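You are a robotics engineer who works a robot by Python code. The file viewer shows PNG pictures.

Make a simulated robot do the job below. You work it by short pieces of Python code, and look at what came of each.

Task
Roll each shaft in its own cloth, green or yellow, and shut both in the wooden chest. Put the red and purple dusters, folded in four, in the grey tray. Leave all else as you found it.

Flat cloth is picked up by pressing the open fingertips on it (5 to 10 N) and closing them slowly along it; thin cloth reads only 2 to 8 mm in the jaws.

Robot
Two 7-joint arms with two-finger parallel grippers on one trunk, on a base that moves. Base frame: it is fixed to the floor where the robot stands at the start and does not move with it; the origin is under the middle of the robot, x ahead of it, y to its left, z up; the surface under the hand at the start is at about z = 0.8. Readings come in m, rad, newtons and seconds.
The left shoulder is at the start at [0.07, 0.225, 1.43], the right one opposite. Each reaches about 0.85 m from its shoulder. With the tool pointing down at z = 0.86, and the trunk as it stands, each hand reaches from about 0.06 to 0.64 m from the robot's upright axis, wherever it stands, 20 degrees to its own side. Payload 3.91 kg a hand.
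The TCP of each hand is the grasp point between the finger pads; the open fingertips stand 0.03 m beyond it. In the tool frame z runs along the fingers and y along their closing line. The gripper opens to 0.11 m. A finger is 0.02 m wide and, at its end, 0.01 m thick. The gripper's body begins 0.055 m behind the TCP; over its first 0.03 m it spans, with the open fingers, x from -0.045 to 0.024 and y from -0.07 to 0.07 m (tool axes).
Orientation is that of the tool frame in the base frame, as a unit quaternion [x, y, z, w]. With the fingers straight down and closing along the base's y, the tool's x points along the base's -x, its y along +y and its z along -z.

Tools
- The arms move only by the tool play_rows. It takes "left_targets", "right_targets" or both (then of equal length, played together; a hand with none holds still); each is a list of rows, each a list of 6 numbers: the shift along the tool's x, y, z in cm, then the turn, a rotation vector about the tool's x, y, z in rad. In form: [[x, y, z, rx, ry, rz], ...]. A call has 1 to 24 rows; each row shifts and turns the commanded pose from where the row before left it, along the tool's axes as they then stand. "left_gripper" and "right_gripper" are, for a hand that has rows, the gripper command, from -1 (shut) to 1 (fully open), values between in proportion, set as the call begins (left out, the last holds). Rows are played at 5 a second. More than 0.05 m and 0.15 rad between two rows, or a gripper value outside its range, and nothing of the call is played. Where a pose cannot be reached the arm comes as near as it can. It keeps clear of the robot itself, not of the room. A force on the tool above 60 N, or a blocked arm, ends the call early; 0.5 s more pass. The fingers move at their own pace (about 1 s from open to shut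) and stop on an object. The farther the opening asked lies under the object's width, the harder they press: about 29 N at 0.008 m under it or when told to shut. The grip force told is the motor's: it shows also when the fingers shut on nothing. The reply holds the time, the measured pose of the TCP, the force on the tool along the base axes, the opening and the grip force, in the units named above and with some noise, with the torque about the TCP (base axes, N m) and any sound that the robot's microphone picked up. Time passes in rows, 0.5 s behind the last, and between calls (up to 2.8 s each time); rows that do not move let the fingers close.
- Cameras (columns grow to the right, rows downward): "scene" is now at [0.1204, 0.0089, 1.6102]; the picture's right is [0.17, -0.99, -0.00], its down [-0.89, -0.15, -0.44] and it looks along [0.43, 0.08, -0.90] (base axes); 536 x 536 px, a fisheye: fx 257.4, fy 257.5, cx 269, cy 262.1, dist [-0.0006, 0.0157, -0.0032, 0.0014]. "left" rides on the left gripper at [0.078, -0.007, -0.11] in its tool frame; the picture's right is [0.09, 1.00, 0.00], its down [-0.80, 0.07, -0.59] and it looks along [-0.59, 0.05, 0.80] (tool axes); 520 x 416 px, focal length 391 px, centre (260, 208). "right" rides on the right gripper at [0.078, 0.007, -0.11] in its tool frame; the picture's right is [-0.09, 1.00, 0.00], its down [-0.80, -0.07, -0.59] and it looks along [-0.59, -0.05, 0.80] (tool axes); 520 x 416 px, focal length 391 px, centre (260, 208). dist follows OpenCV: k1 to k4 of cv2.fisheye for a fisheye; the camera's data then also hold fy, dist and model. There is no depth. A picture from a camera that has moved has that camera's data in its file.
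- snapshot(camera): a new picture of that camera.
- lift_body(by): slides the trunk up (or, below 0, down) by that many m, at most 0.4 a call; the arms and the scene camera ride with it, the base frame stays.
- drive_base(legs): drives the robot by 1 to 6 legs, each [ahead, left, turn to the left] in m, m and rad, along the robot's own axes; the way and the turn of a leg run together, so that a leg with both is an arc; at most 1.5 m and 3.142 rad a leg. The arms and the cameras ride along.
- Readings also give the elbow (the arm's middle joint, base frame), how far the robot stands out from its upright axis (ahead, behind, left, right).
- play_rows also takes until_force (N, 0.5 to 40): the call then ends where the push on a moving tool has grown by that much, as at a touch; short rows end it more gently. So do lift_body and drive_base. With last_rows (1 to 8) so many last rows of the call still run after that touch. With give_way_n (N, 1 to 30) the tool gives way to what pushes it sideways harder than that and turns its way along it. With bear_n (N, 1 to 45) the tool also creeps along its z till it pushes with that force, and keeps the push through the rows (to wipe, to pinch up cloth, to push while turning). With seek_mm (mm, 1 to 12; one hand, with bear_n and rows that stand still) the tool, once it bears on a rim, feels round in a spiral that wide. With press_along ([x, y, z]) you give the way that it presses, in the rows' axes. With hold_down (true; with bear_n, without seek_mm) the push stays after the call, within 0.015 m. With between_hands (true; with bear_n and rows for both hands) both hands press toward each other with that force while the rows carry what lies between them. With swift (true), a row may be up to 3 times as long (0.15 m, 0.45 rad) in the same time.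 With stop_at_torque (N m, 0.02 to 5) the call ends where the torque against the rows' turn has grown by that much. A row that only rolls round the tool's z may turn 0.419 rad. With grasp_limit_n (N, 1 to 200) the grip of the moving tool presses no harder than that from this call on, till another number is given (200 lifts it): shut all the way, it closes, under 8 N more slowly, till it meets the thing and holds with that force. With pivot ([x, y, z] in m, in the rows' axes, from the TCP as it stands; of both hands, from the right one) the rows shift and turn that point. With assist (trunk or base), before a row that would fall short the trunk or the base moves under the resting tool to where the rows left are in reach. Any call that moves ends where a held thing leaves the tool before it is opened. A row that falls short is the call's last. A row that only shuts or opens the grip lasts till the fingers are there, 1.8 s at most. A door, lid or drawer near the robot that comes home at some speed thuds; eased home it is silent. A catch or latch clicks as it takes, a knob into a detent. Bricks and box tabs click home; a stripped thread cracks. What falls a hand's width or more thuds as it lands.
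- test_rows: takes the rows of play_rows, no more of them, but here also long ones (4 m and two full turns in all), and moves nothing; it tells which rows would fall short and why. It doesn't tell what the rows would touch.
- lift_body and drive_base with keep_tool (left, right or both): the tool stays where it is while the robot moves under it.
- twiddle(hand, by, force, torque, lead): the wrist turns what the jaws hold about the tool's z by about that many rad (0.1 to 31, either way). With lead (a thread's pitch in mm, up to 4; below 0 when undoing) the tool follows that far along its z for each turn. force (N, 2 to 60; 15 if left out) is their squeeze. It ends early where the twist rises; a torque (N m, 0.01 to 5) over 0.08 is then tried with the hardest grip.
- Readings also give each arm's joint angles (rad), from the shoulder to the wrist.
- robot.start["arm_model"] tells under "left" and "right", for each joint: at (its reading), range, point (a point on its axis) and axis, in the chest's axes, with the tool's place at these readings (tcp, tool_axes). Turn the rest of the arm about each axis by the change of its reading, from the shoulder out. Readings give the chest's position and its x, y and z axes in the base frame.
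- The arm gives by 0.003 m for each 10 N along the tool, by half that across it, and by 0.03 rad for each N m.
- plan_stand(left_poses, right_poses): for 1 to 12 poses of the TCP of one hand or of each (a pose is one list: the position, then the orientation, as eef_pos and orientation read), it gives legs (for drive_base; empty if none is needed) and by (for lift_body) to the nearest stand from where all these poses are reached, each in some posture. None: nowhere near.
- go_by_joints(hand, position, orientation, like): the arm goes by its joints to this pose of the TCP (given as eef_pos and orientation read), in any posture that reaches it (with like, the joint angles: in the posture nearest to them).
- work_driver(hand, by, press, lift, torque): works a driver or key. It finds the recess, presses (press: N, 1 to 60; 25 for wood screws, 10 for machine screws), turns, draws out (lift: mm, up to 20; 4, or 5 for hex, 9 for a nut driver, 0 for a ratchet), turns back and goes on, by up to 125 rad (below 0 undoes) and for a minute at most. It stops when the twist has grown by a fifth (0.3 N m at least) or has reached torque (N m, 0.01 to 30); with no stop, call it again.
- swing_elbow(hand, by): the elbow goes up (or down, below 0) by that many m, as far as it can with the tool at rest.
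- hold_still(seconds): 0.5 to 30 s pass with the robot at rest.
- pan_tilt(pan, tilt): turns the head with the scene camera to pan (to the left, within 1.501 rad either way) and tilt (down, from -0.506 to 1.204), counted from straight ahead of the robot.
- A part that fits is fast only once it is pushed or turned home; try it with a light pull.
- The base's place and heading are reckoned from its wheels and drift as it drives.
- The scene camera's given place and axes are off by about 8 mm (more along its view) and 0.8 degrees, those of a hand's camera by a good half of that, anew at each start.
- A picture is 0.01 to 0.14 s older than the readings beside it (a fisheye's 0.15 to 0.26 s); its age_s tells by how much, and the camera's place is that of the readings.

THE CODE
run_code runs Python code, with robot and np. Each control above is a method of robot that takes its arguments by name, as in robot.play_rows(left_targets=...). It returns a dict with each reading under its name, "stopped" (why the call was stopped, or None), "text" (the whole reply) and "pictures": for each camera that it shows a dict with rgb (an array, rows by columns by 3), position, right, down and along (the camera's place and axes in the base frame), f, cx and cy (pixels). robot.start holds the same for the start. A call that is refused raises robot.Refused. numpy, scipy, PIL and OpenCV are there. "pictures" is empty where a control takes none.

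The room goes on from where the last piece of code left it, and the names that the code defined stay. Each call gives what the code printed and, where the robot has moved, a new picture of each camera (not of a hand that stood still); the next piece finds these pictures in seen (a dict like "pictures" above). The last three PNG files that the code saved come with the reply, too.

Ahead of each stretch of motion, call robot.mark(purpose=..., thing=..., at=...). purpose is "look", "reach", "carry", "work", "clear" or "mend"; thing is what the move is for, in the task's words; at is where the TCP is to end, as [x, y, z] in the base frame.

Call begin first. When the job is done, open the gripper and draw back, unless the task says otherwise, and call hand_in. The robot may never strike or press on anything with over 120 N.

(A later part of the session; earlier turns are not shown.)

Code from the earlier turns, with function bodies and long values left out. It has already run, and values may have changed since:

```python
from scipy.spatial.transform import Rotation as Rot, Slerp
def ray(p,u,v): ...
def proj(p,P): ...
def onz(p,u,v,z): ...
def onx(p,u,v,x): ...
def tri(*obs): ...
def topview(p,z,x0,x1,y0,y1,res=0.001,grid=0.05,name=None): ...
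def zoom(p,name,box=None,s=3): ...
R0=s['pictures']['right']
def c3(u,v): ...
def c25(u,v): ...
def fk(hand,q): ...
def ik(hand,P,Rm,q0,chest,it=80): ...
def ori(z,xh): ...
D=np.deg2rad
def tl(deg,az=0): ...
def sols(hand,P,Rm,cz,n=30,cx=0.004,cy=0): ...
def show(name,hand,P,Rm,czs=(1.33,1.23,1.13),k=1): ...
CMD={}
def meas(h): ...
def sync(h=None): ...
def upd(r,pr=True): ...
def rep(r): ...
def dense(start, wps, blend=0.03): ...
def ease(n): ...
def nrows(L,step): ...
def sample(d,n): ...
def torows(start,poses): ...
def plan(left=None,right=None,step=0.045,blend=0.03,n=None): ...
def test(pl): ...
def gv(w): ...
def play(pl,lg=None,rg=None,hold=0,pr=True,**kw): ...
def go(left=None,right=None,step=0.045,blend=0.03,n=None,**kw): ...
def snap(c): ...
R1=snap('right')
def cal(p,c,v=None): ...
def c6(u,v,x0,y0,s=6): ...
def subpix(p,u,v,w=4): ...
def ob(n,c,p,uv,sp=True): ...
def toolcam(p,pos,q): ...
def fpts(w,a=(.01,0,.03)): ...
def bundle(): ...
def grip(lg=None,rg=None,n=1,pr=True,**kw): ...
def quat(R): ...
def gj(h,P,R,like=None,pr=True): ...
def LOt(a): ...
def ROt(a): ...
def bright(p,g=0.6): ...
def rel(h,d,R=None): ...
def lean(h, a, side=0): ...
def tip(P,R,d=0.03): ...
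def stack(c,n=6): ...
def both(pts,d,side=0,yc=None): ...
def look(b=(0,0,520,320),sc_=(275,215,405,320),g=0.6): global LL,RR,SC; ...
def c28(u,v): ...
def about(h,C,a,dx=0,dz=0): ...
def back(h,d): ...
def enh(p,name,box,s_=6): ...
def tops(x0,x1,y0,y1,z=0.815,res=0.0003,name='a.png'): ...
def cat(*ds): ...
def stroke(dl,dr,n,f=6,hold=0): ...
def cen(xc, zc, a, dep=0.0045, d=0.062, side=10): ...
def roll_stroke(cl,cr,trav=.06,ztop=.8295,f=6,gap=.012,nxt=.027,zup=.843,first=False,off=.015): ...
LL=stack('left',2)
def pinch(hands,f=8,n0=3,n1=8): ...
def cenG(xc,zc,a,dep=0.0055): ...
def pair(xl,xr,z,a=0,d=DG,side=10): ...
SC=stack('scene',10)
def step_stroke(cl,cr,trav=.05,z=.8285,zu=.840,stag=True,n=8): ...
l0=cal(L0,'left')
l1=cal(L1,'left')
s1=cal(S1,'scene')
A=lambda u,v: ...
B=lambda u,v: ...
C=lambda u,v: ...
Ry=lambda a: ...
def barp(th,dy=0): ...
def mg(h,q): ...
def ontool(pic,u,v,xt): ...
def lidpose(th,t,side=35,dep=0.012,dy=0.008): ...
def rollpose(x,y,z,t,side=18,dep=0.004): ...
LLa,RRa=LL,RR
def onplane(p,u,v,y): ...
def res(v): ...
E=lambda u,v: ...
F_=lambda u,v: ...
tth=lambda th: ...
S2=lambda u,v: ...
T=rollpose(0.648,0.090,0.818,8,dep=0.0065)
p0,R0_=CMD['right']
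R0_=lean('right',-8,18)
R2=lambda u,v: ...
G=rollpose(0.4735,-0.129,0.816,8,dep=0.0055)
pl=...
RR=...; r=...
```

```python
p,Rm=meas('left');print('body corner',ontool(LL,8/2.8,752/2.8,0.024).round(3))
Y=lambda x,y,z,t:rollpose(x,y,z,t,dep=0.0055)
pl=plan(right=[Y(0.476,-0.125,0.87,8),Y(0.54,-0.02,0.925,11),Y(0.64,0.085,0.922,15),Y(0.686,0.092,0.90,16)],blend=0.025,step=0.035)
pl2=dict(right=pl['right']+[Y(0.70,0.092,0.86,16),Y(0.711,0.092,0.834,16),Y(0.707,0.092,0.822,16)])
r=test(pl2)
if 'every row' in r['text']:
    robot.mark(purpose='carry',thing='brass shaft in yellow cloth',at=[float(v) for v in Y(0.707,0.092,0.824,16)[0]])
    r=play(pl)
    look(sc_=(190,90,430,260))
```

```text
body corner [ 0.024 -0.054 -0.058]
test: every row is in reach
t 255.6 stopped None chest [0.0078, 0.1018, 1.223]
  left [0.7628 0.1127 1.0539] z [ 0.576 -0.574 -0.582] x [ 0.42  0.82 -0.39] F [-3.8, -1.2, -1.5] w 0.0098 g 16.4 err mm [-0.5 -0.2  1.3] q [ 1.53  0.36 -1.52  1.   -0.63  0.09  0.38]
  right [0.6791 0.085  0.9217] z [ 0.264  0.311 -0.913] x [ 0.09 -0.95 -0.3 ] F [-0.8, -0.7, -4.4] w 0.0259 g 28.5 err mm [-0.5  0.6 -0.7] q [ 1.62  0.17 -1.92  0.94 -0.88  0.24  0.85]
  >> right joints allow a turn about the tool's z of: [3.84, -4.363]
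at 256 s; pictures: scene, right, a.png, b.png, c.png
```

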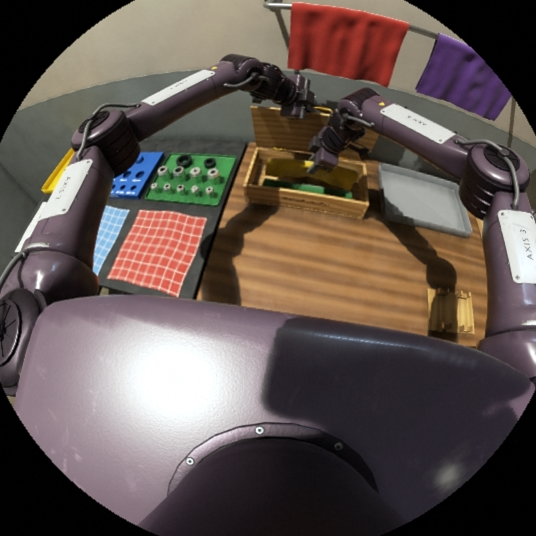

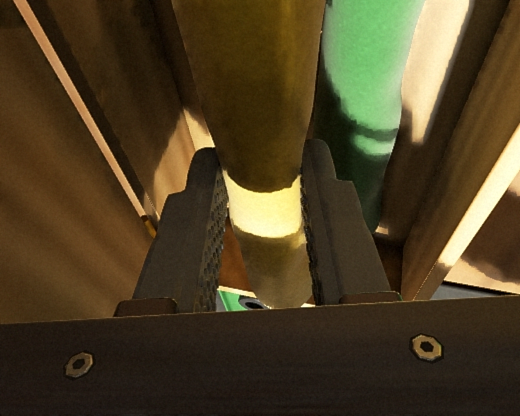

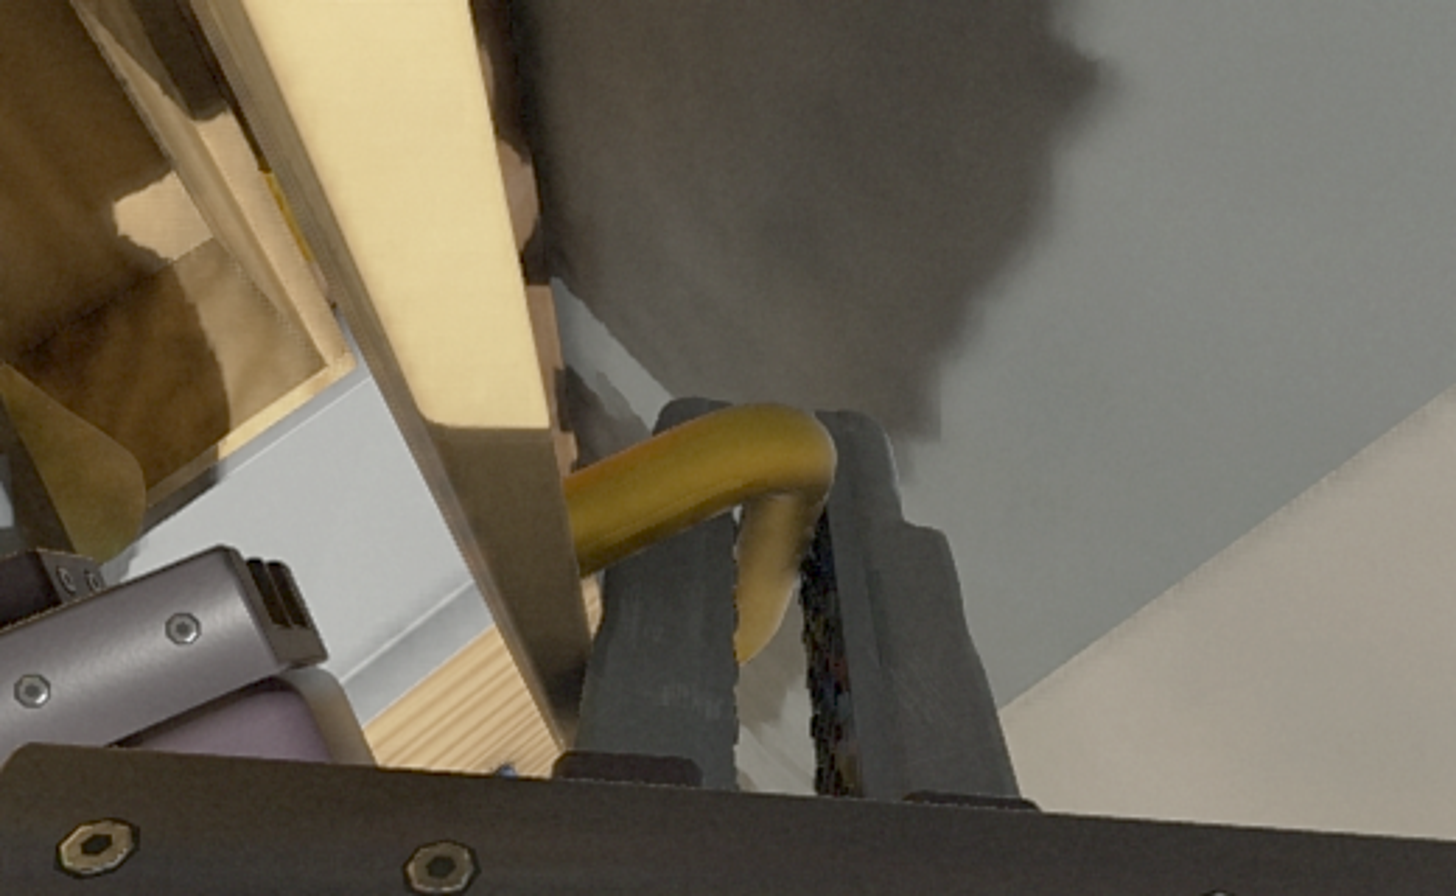

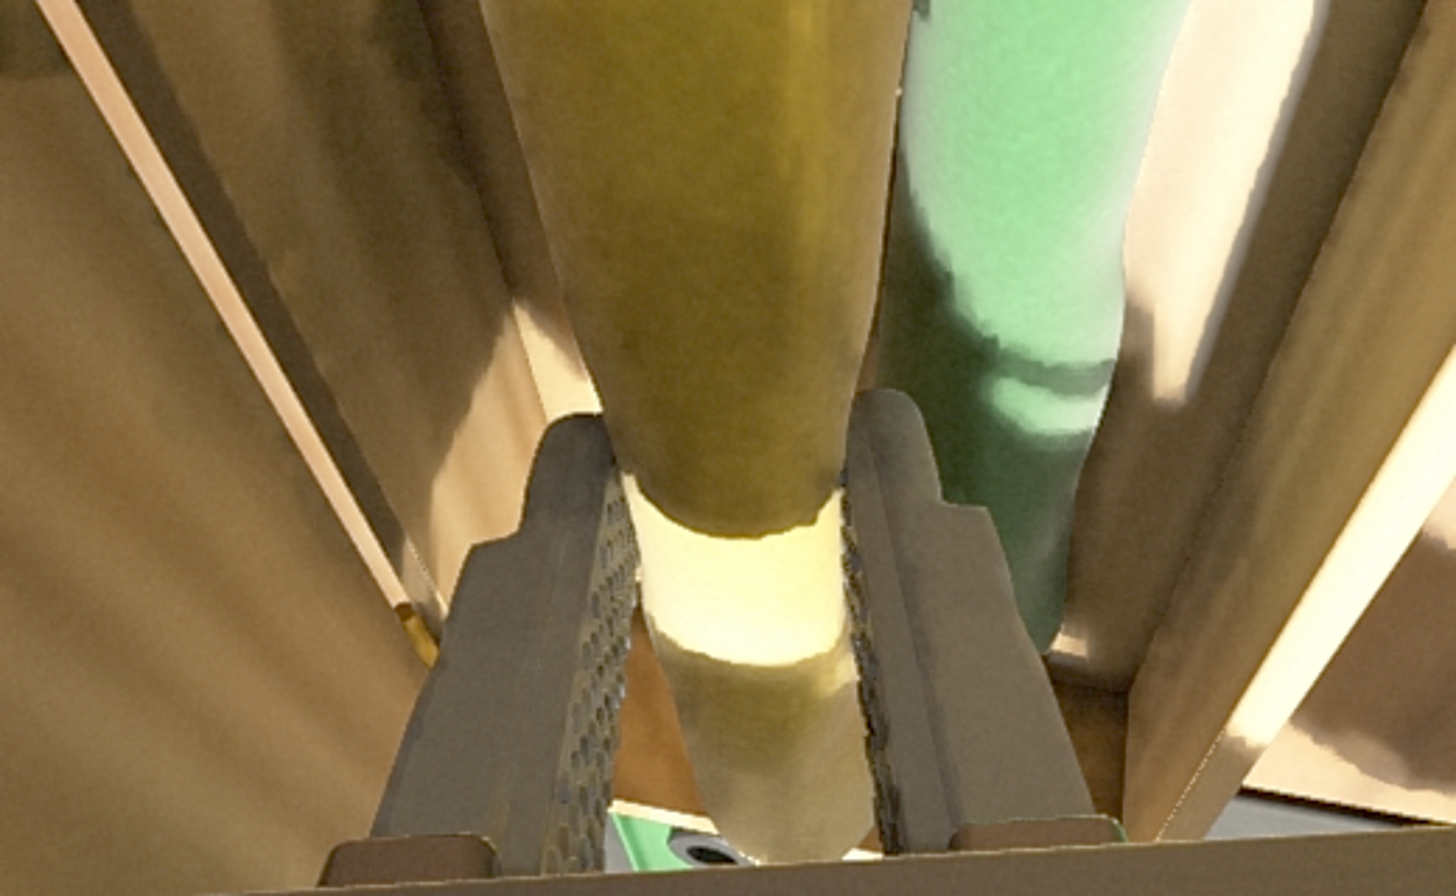

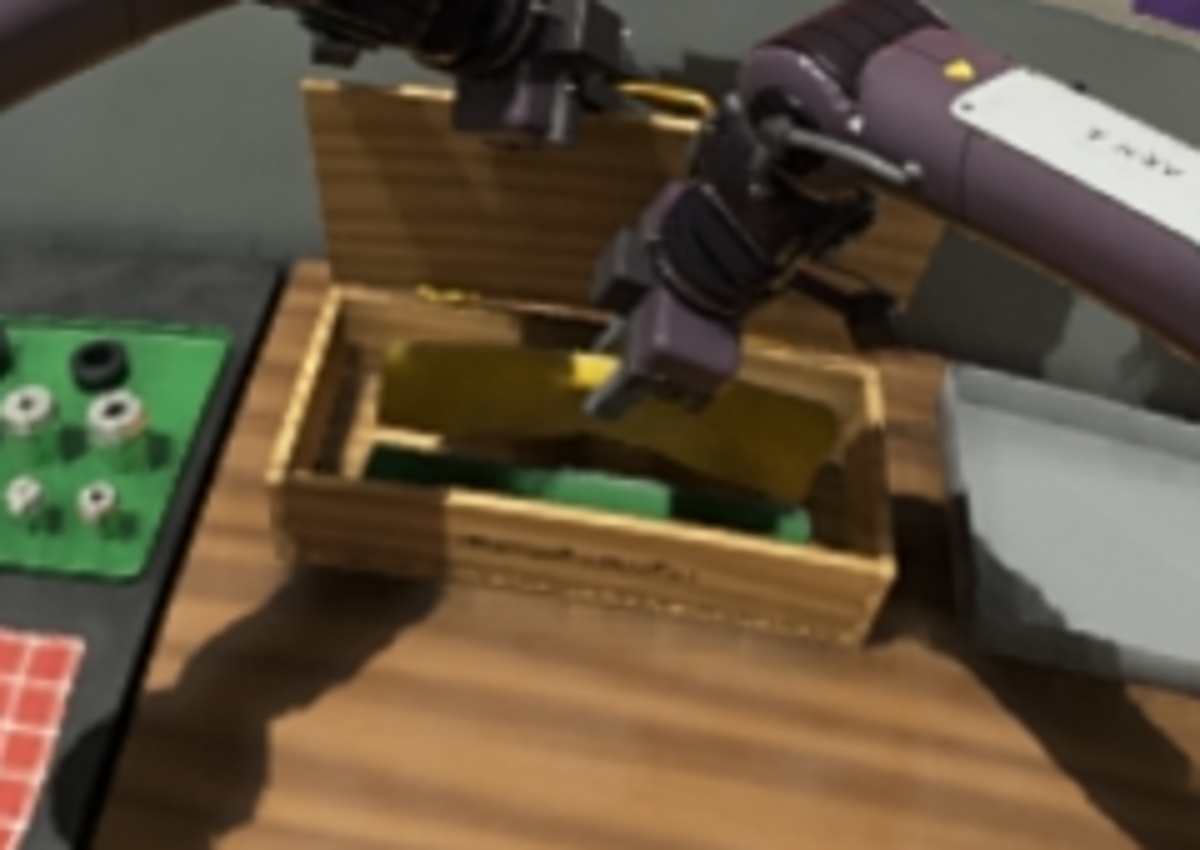

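```python
pl=plan(right=[Y(0.704,0.092,0.875,19),Y(0.716,0.092,0.854,20),Y(0.715,0.092,0.842,18),Y(0.710,0.092,0.832,15)],blend=0.006,n=7)
r=test(pl)
if 'every row' in r['text']:
    robot.mark(purpose='carry',thing='brass shaft in yellow cloth',at=[float(v) for v in Y(0.707,0.092,0.826,14)[0]])
    r=play(pl)
    if not r['stopped']:
        r=go(right=[Y(0.707,0.092,0.826,14),Y(0.707,0.092,0.821,14)],blend=0.002,n=4,until_force=5)
    p,R=meas('right');print('axis',p+0.0245*R[:,2])
look(sc_=(190,90,430,260))
```

```text
test: every row is in reach
t 258.5 stopped None chest [0.0078, 0.1018, 1.223]
  left [0.7629 0.1127 1.0538] z [ 0.575 -0.575 -0.582] x [ 0.42  0.82 -0.4 ] F [-3.7, -2.0, -1.3] w 0.0098 g 16.1 err mm [-0.4 -0.2  1.2] q [ 1.53  0.36 -1.52  1.   -0.63  0.09  0.38]
  right [0.7031 0.0843 0.8541] z [ 0.248  0.308 -0.919] x [ 0.09 -0.95 -0.3 ] F [0.0, -1.0, -5.3] w 0.0259 g 29.3 err mm [-0.9 -0.1 -0.4] q [ 1.46 -0.03 -2.01  0.53 -0.81  0.38  0.73]
  >> right joints allow a turn about the tool's z of: [2.443, -4.189]
t 259.8 stopped stopped in row 4 (right hand): the force on the tool changed by as much as was asked; the commanded pose now lies on the row's line, as far along as the tool got chest [0.0079, 0.102, 1.223]
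  left [0.7629 0.1127 1.0539] z [ 0.574 -0.574 -0.583] x [ 0.42  0.82 -0.4 ] F [-2.6, -0.3, -1.6] w 0.0098 g 16.6 err mm [-0.4 -0.2  1.3] q [ 1.53  0.36 -1.52  0.99 -0.64  0.09  0.38]
  right [0.7013 0.0839 0.8511] z [ 0.236  0.306 -0.922] x [ 0.08 -0.95 -0.3 ] F [-0.9, -0.4, -4.3] w 0.0259 g 28.5 err mm [-0.1 -0.5  7.5] q [ 1.45 -0.04 -2.01  0.5  -0.82  0.4   0.72]
  >> right joints allow a turn about the tool's z of: [2.443, -4.189] | stopped in row 4 (right hand): the force on the tool changed by as much as was asked; the commanded pose now lies on the row's line, as far along as the tool got
axis [0.7071 0.0914 0.8285]
at 260 s; pictures: scene, right, a.png, b.png, c.png
```

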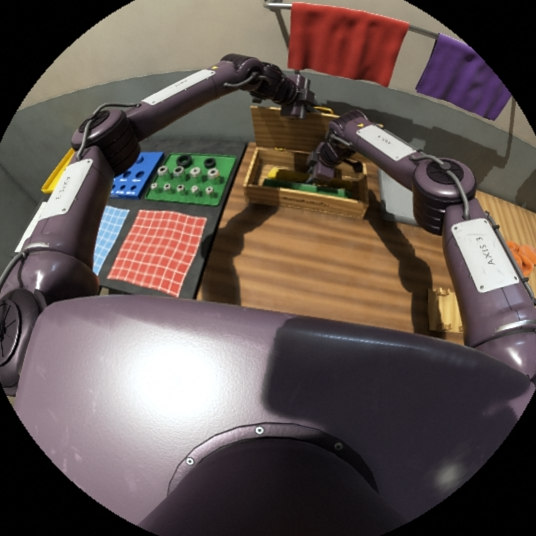

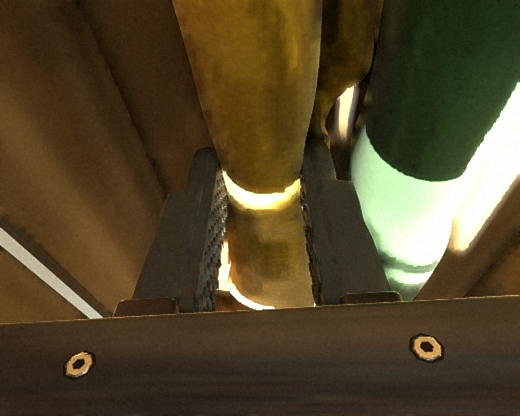

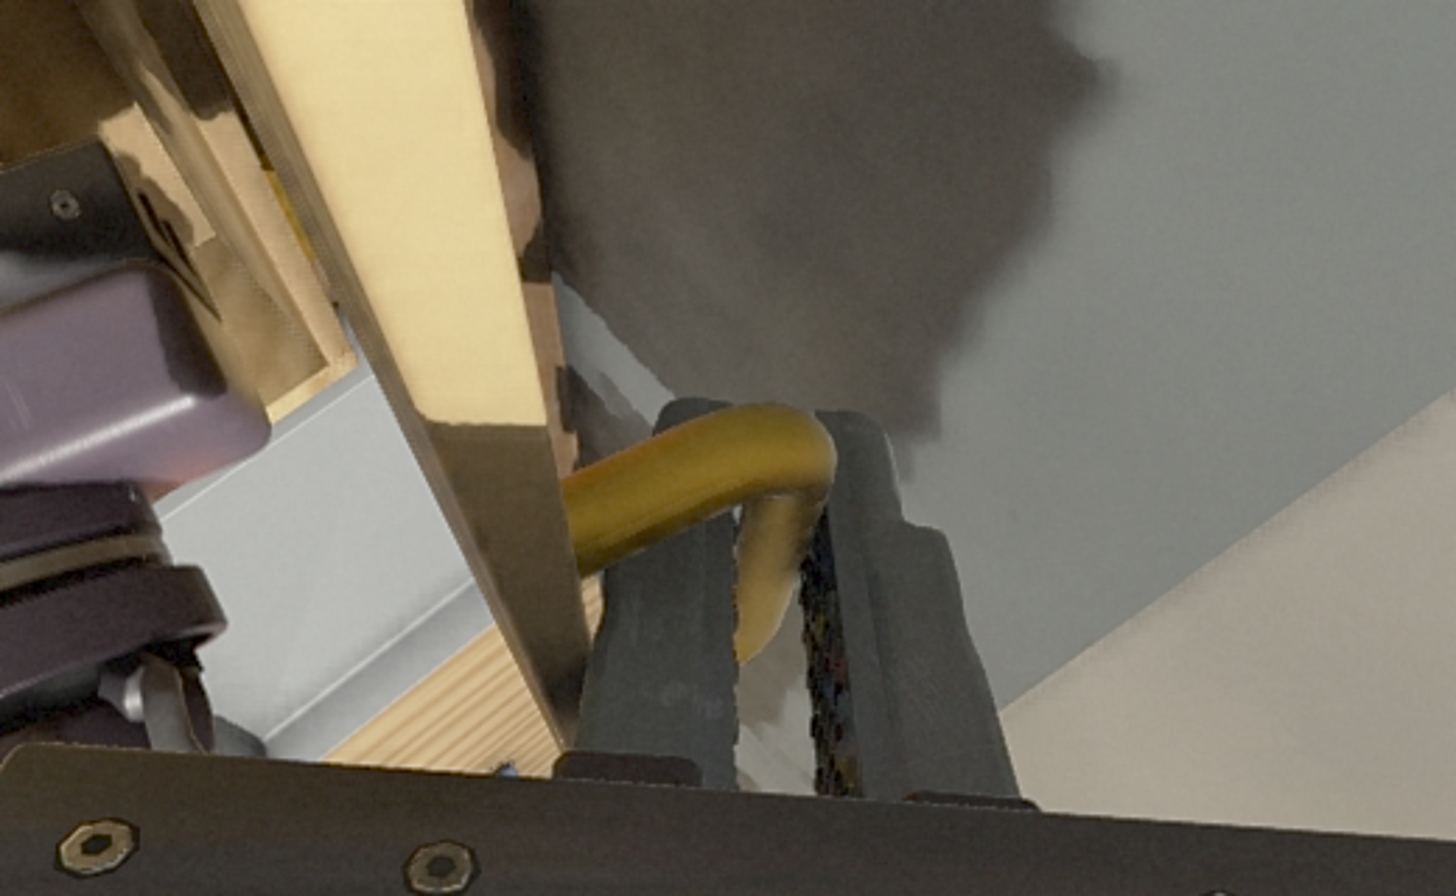

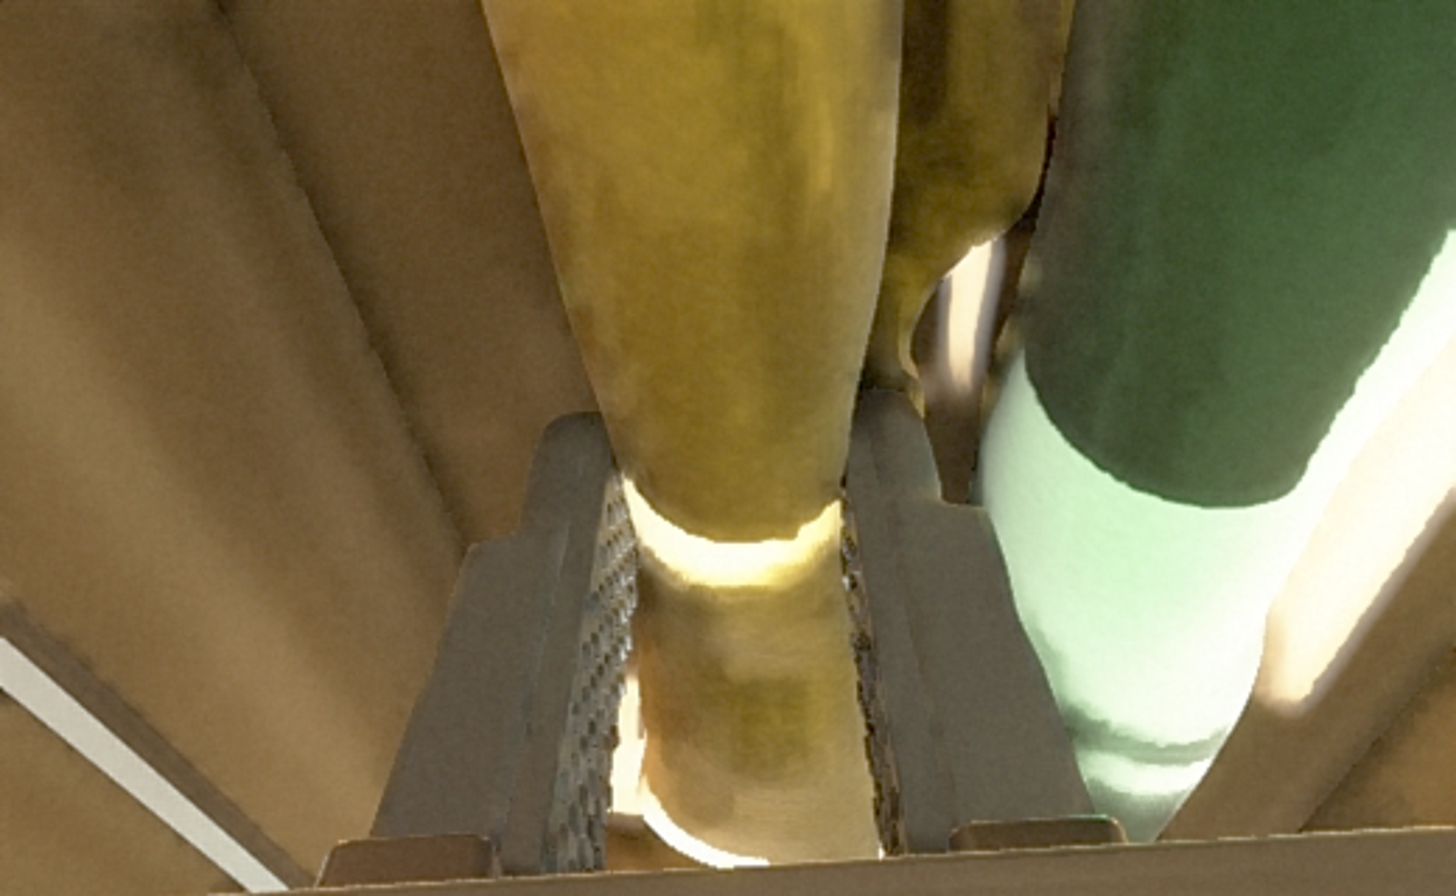

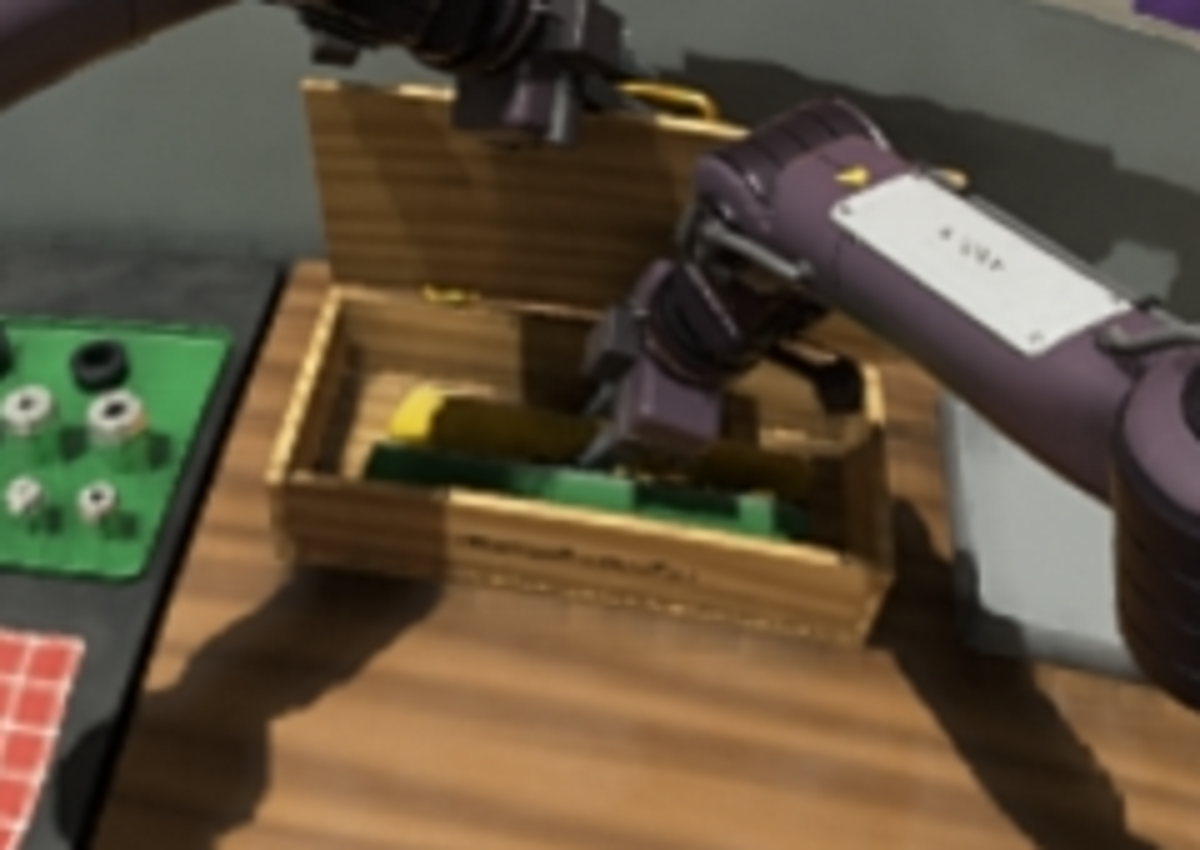

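```python
p0=CMD['right'][0];R0_=lean('right',-14,18)
robot.mark(purpose='clear',thing='brass shaft in yellow cloth',at=[float(v) for v in p0-0.09*R0_[:,2]])
pl={'right':[(p0+[0,0,-0.0015],R0_)]*4+[(p0-d*R0_[:,2],R0_) for d in(0.005,0.012,0.022,0.04,0.065,0.09)]}
r=play(pl,rg=0.036)
look(sc_=(190,90,430,260))
```

```text
t 263.1 stopped None chest [0.0073, 0.1021, 1.223]
  left [0.7624 0.1127 1.0538] z [ 0.574 -0.574 -0.583] x [ 0.42  0.82 -0.4 ] F [-2.5, 0.4, -1.7] w 0.0098 g 16.1 err mm [-0.9 -0.2  1.2] q [ 1.53  0.36 -1.52  0.99 -0.64  0.09  0.38]
  right [0.6808 0.0569 0.9347] z [ 0.222  0.314 -0.923] x [ 0.08 -0.95 -0.3 ] F [-0.7, -1.3, -0.2] w 0.0359 g 0.0 err mm [0.2 0.8 0.5] q [ 1.62  0.22 -1.86  0.91 -0.97  0.28  0.76]
  >> right joints allow a turn about the tool's z of: [4.014, -4.363]
at 263 s; pictures: scene, right, a.png, b.png, c.png
```

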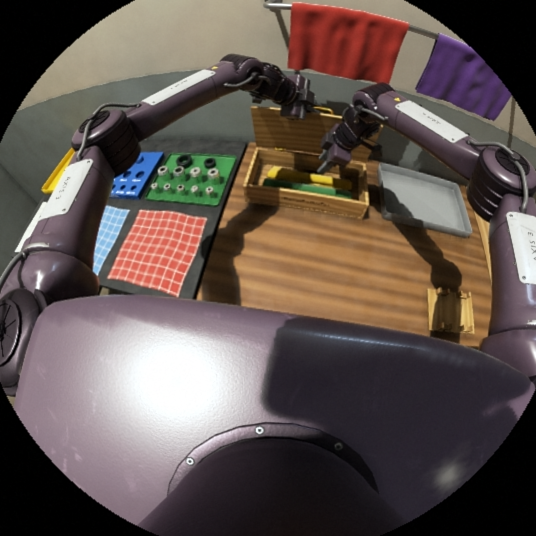

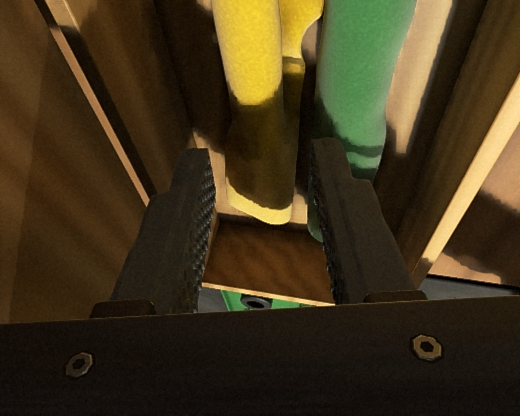

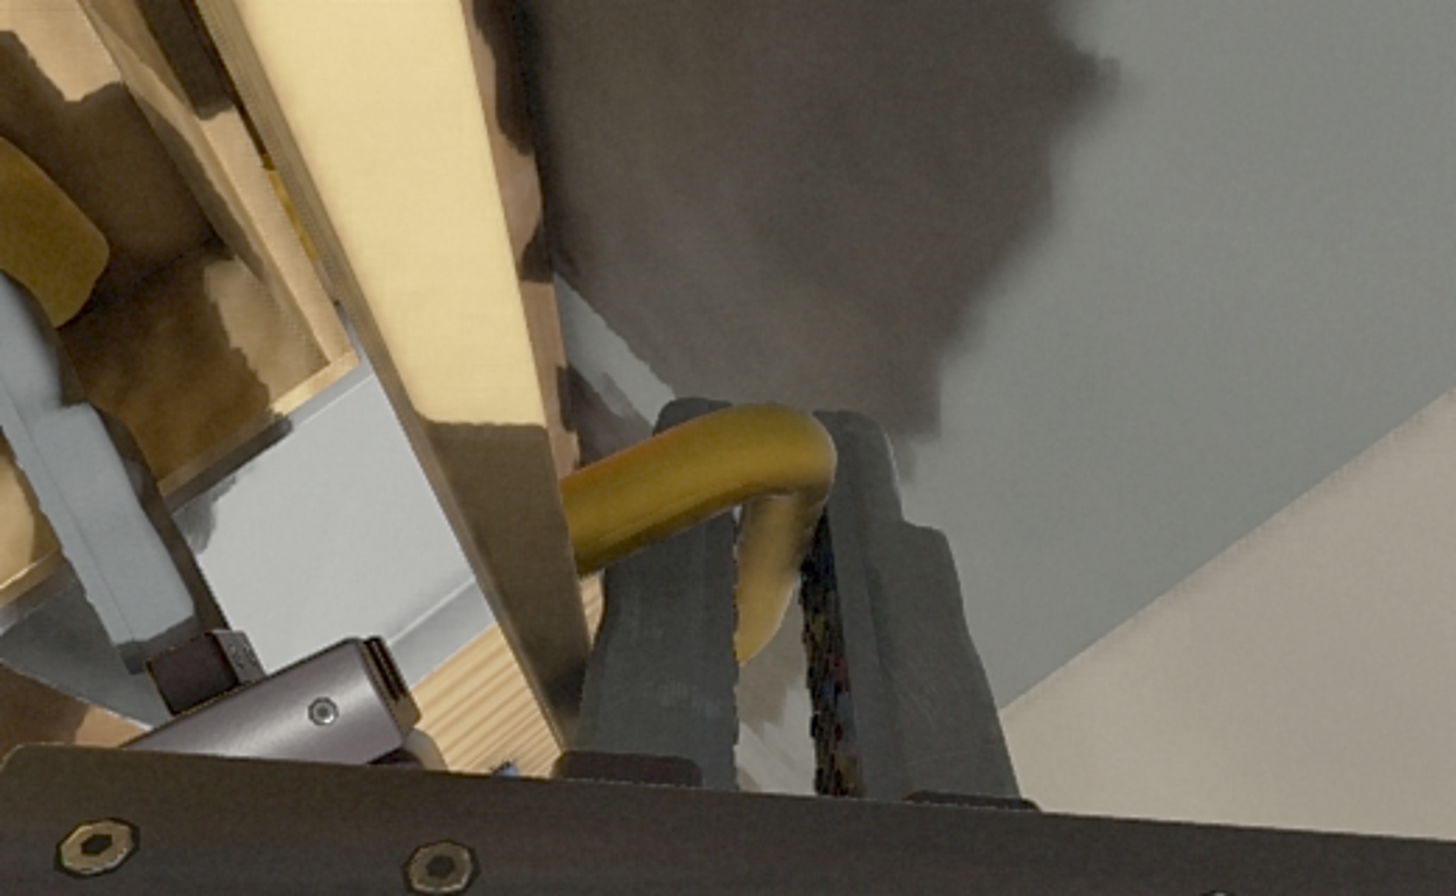

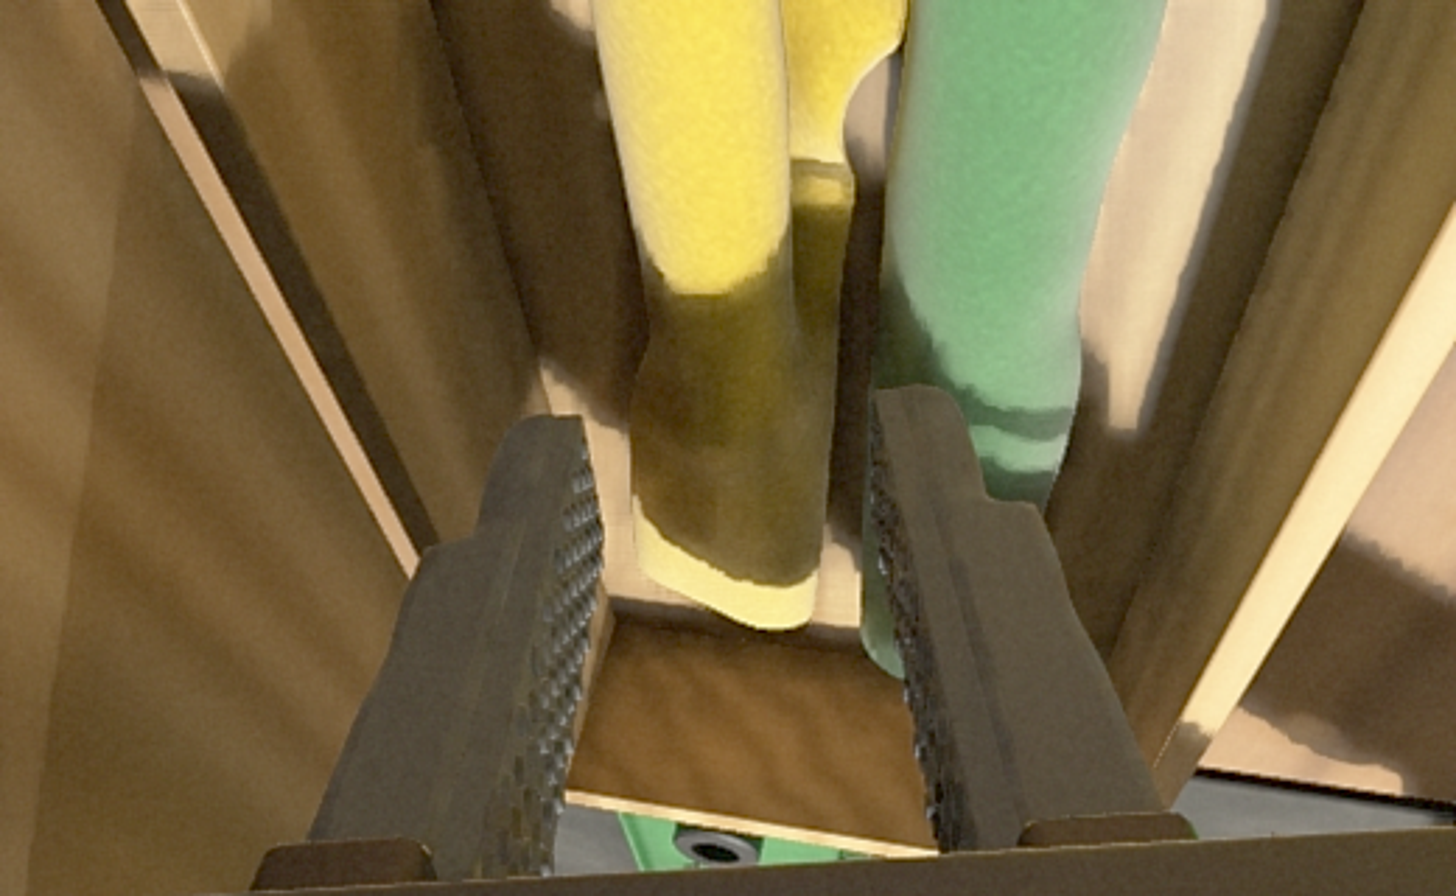

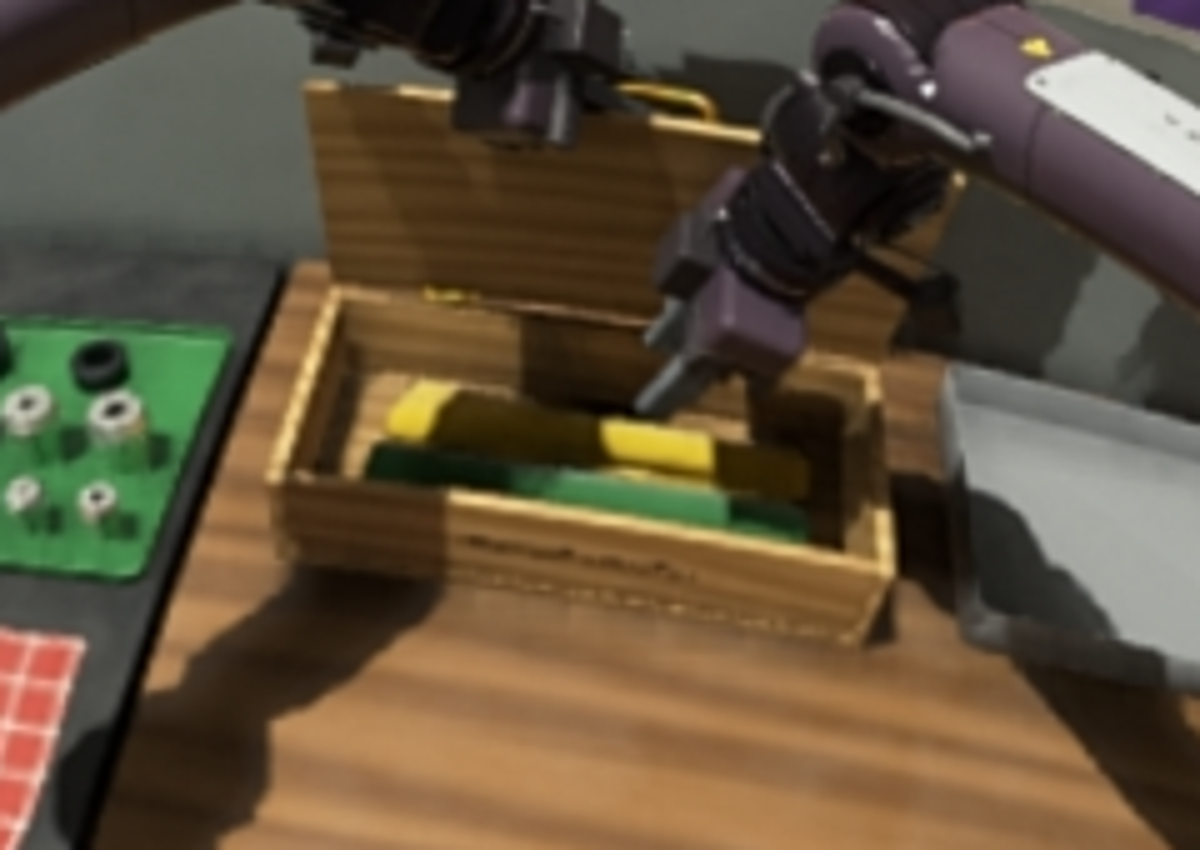

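```python
zoom(bright(LLa,.55),'a.png',(370,140,520,310),8)
SCt=SC
topview(s1,0.805,0.58,0.88,-0.52,-0.10,res=0.0004,grid=0.02,name='b.png')
r1=cal(R1,'right');r0=cal(R0,'right')
print(proj(r1,np.array([[.725,-.315,.81]])),proj(l0,np.array([[.725,-.315,.81]])),proj(l1,np.array([[.725,-.315,.81]])))
zoom(SC,'c.png',(365,150,485,245),10)
```

```text
[[329.9034 218.9041]] [[ 79.161  100.5034]] [[ 46.4272 132.7519]]
at 263 s; pictures: a.png, b.png, c.png
```

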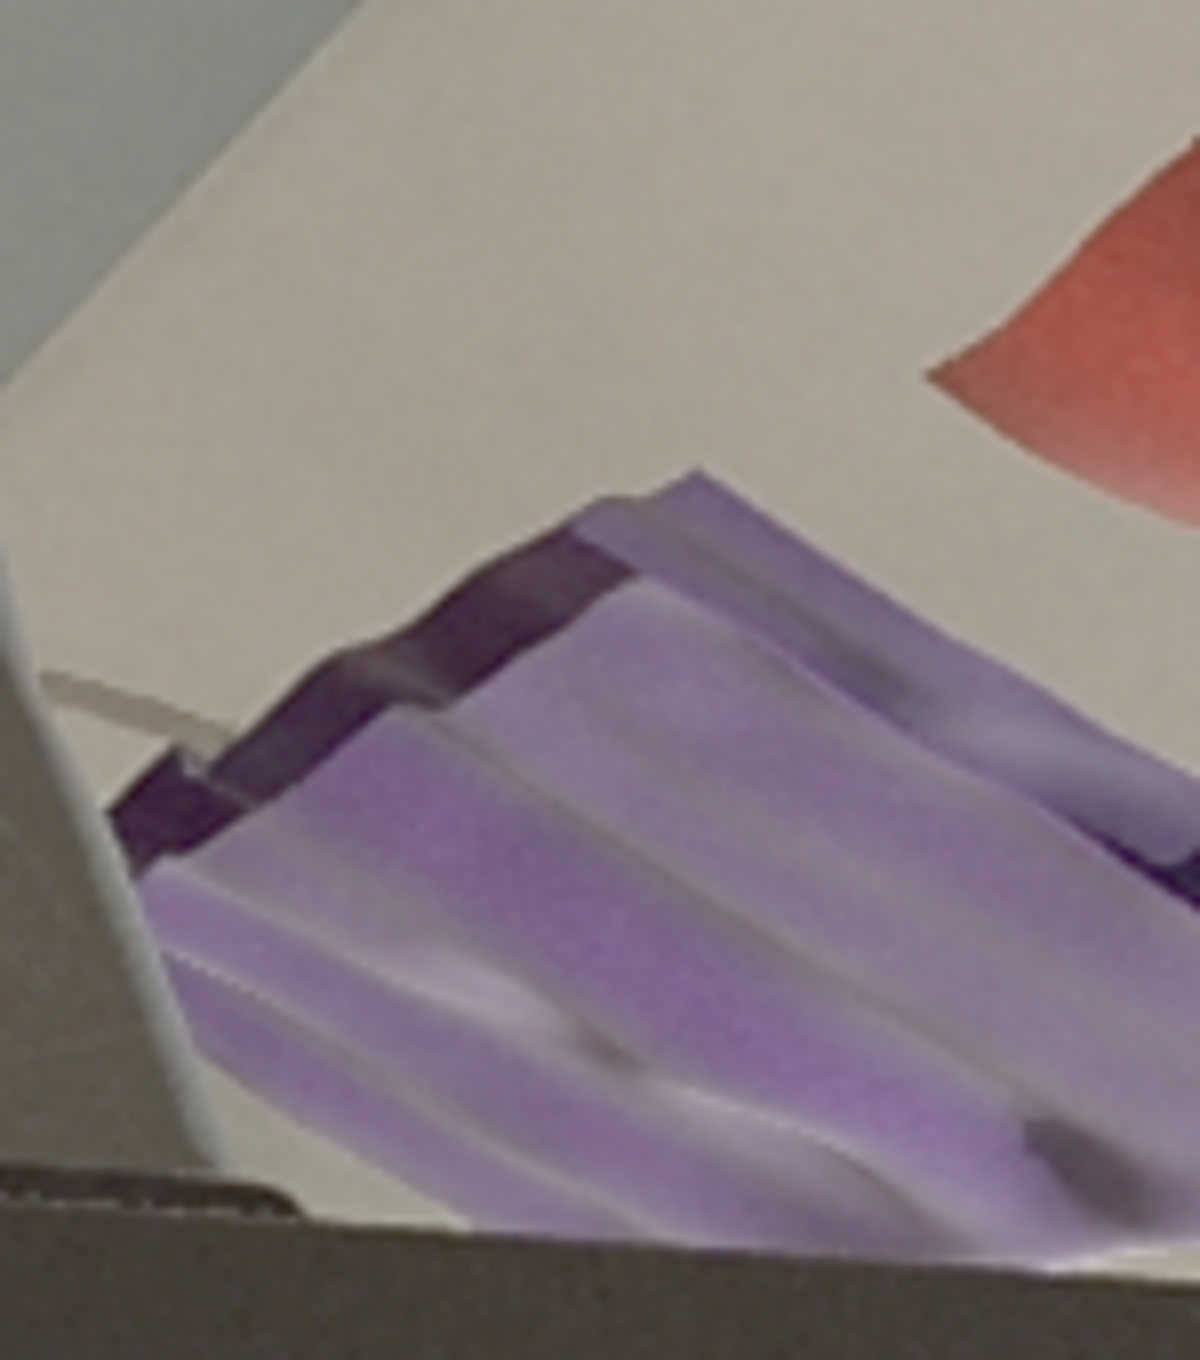

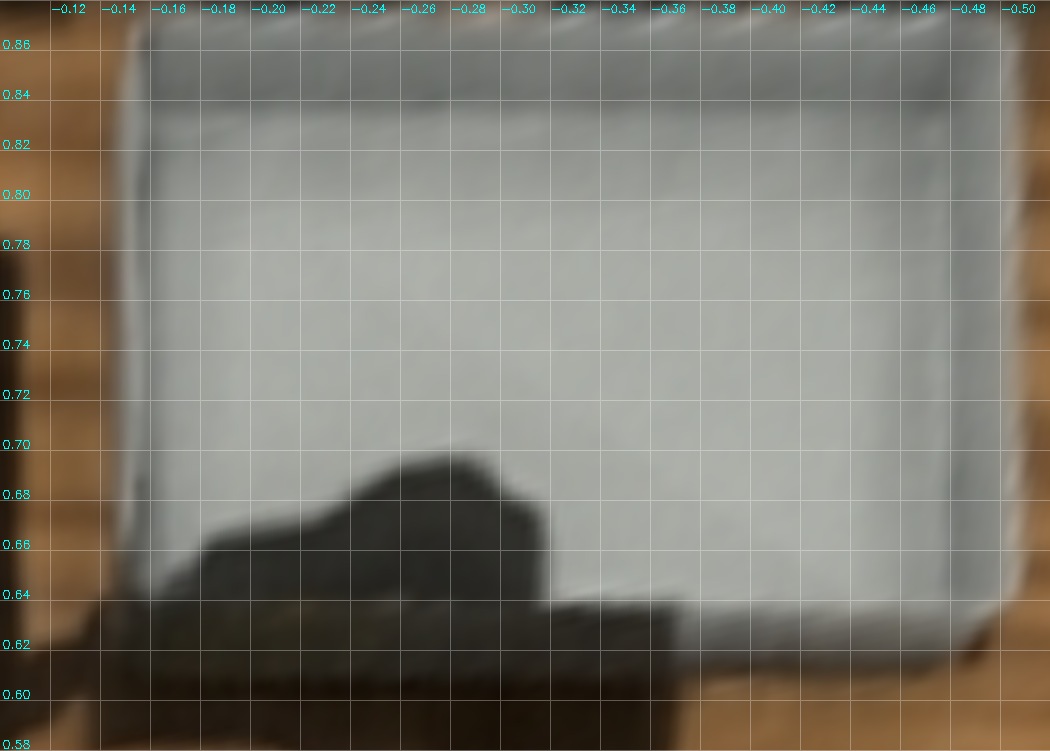

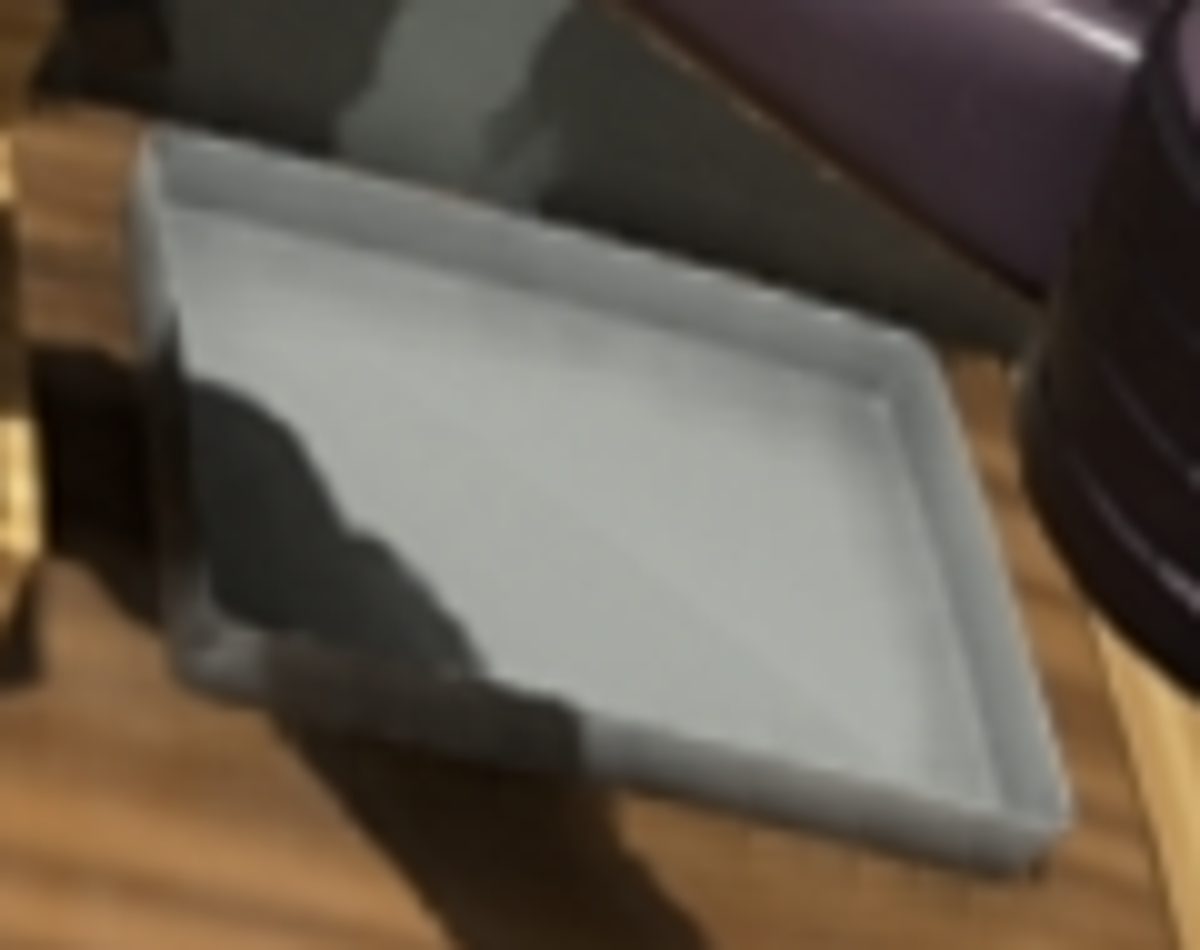

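```python
Q=lambda u,v:(LLa,370+u/8-.5,140+v/8-.5)
print('pur back corner',tri(Q(698,468),E(799,442)),'front',tri(Q(640,577),E(806,460),F_(535,512)))
Rx=lambda a:Rot.from_rotvec([D(a),0,0]).as_matrix()
def mid(far,t,roll=0):
    # closing along y; t forward tilt; roll>0: the top leans to +y
    return Rx(-roll)@Ry(-t)@ori([0,0,-1],[1,0,0] if far else [-1,0,0])
qL0=np.array([1.3,.76,-1.77,1.74,-1.08,-.15,.92]);qR0=np.array([1.46,.28,-1.97,1.56,-.97,-.05,1.26])
def chain(h,poses,ch,q0,R0=None):
    q=q0.copy();out=[]
    p0,Rp,_,_=fk(h,q);p0=p0+ch
    for P,R in poses:
        for s in(.25,.5,.75,1):
            Ri=Rot.from_rotvec(Rot.from_matrix(R@Rp.T).as_rotvec()*s).as_matrix()@Rp
            q,e=ik(h,p0+(P-p0)*s,Ri,q,ch,60 if s<1 else 150)
        p0,Rp=P,R;out.append((e,mg(h,q),q.copy()))
    return out
res_=[]
for farh in('left','right'):
  nearh='left' if farh=='right' else 'right'
  for t in(15,22):
    for cz in(1.12,1.2,1.28):
      for yb in(-.15,-.22,-.30,-.38):
        ch=np.array([.005,yb,cz]);worst=0;m=9
        for h,far in((farh,True),(nearh,False)):
            dx=.105 if far else 0
            ps=[tip([.41+dx,-.12,.802],mid(far,t)),tip([.665+dx,-.19,.96],mid(far,t)),tip([.665+dx,-.29,.815],mid(far,t,-25)),tip([.665+dx,-.45,.96],mid(far,t)),tip([.665+dx,-.345,.815],mid(far,t,25))]
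            o=chain(h,ps,ch,qL0 if h=='left' else qR0)
            worst=max(worst,max(a[0] for a in o));m=min(m,min(a[1] for a in o))
        res_.append((round(worst,4),round(m,2),farh,t,cz,yb))
res_.sort(key=lambda a:(a[0]>1e-3,-a[1] if a[0]<=1e-3 else a[0]))
for a in res_[:14]:print(a)
```

```text
pur back corner (array([ 0.7893, -0.1421,  1.1579]), [0.0008, 0.0008]) front (array([ 0.7712, -0.1454,  1.1572]), [0.0014, 0.0034, 0.0031])
(np.float64(0.0452), np.float64(0.02), 'right', 22, 1.2, -0.3)
(np.float64(0.0483), np.float64(0.02), 'right', 22, 1.12, -0.3)
(np.float64(0.0617), np.float64(0.02), 'right', 22, 1.28, -0.3)
(np.float64(0.0629), np.float64(0.02), 'right', 15, 1.2, -0.3)
(np.float64(0.0822), np.float64(0.06), 'left', 15, 1.12, -0.38)
(np.float64(0.0824), np.float64(0.02), 'right', 15, 1.28, -0.3)
(np.float64(0.0866), np.float64(0.04), 'right', 22, 1.2, -0.22)
(np.float64(0.0942), np.float64(0.02), 'left', 22, 1.2, -0.38)
(np.float64(0.0944), np.float64(0.02), 'left', 22, 1.12, -0.38)
(np.float64(0.0953), np.float64(0.02), 'right', 15, 1.2, -0.22)
(np.float64(0.0956), np.float64(0.02), 'right', 22, 1.28, -0.22)
(np.float64(0.102), np.float64(0.02), 'right', 22, 1.28, -0.38)
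(np.float64(0.1058), np.float64(0.02), 'right', 22, 1.2, -0.38)
(np.float64(0.1109), np.float64(0.02), 'right', 22, 1.12, -0.22)
at 263 s; pictures: none, as the robot has not moved
```

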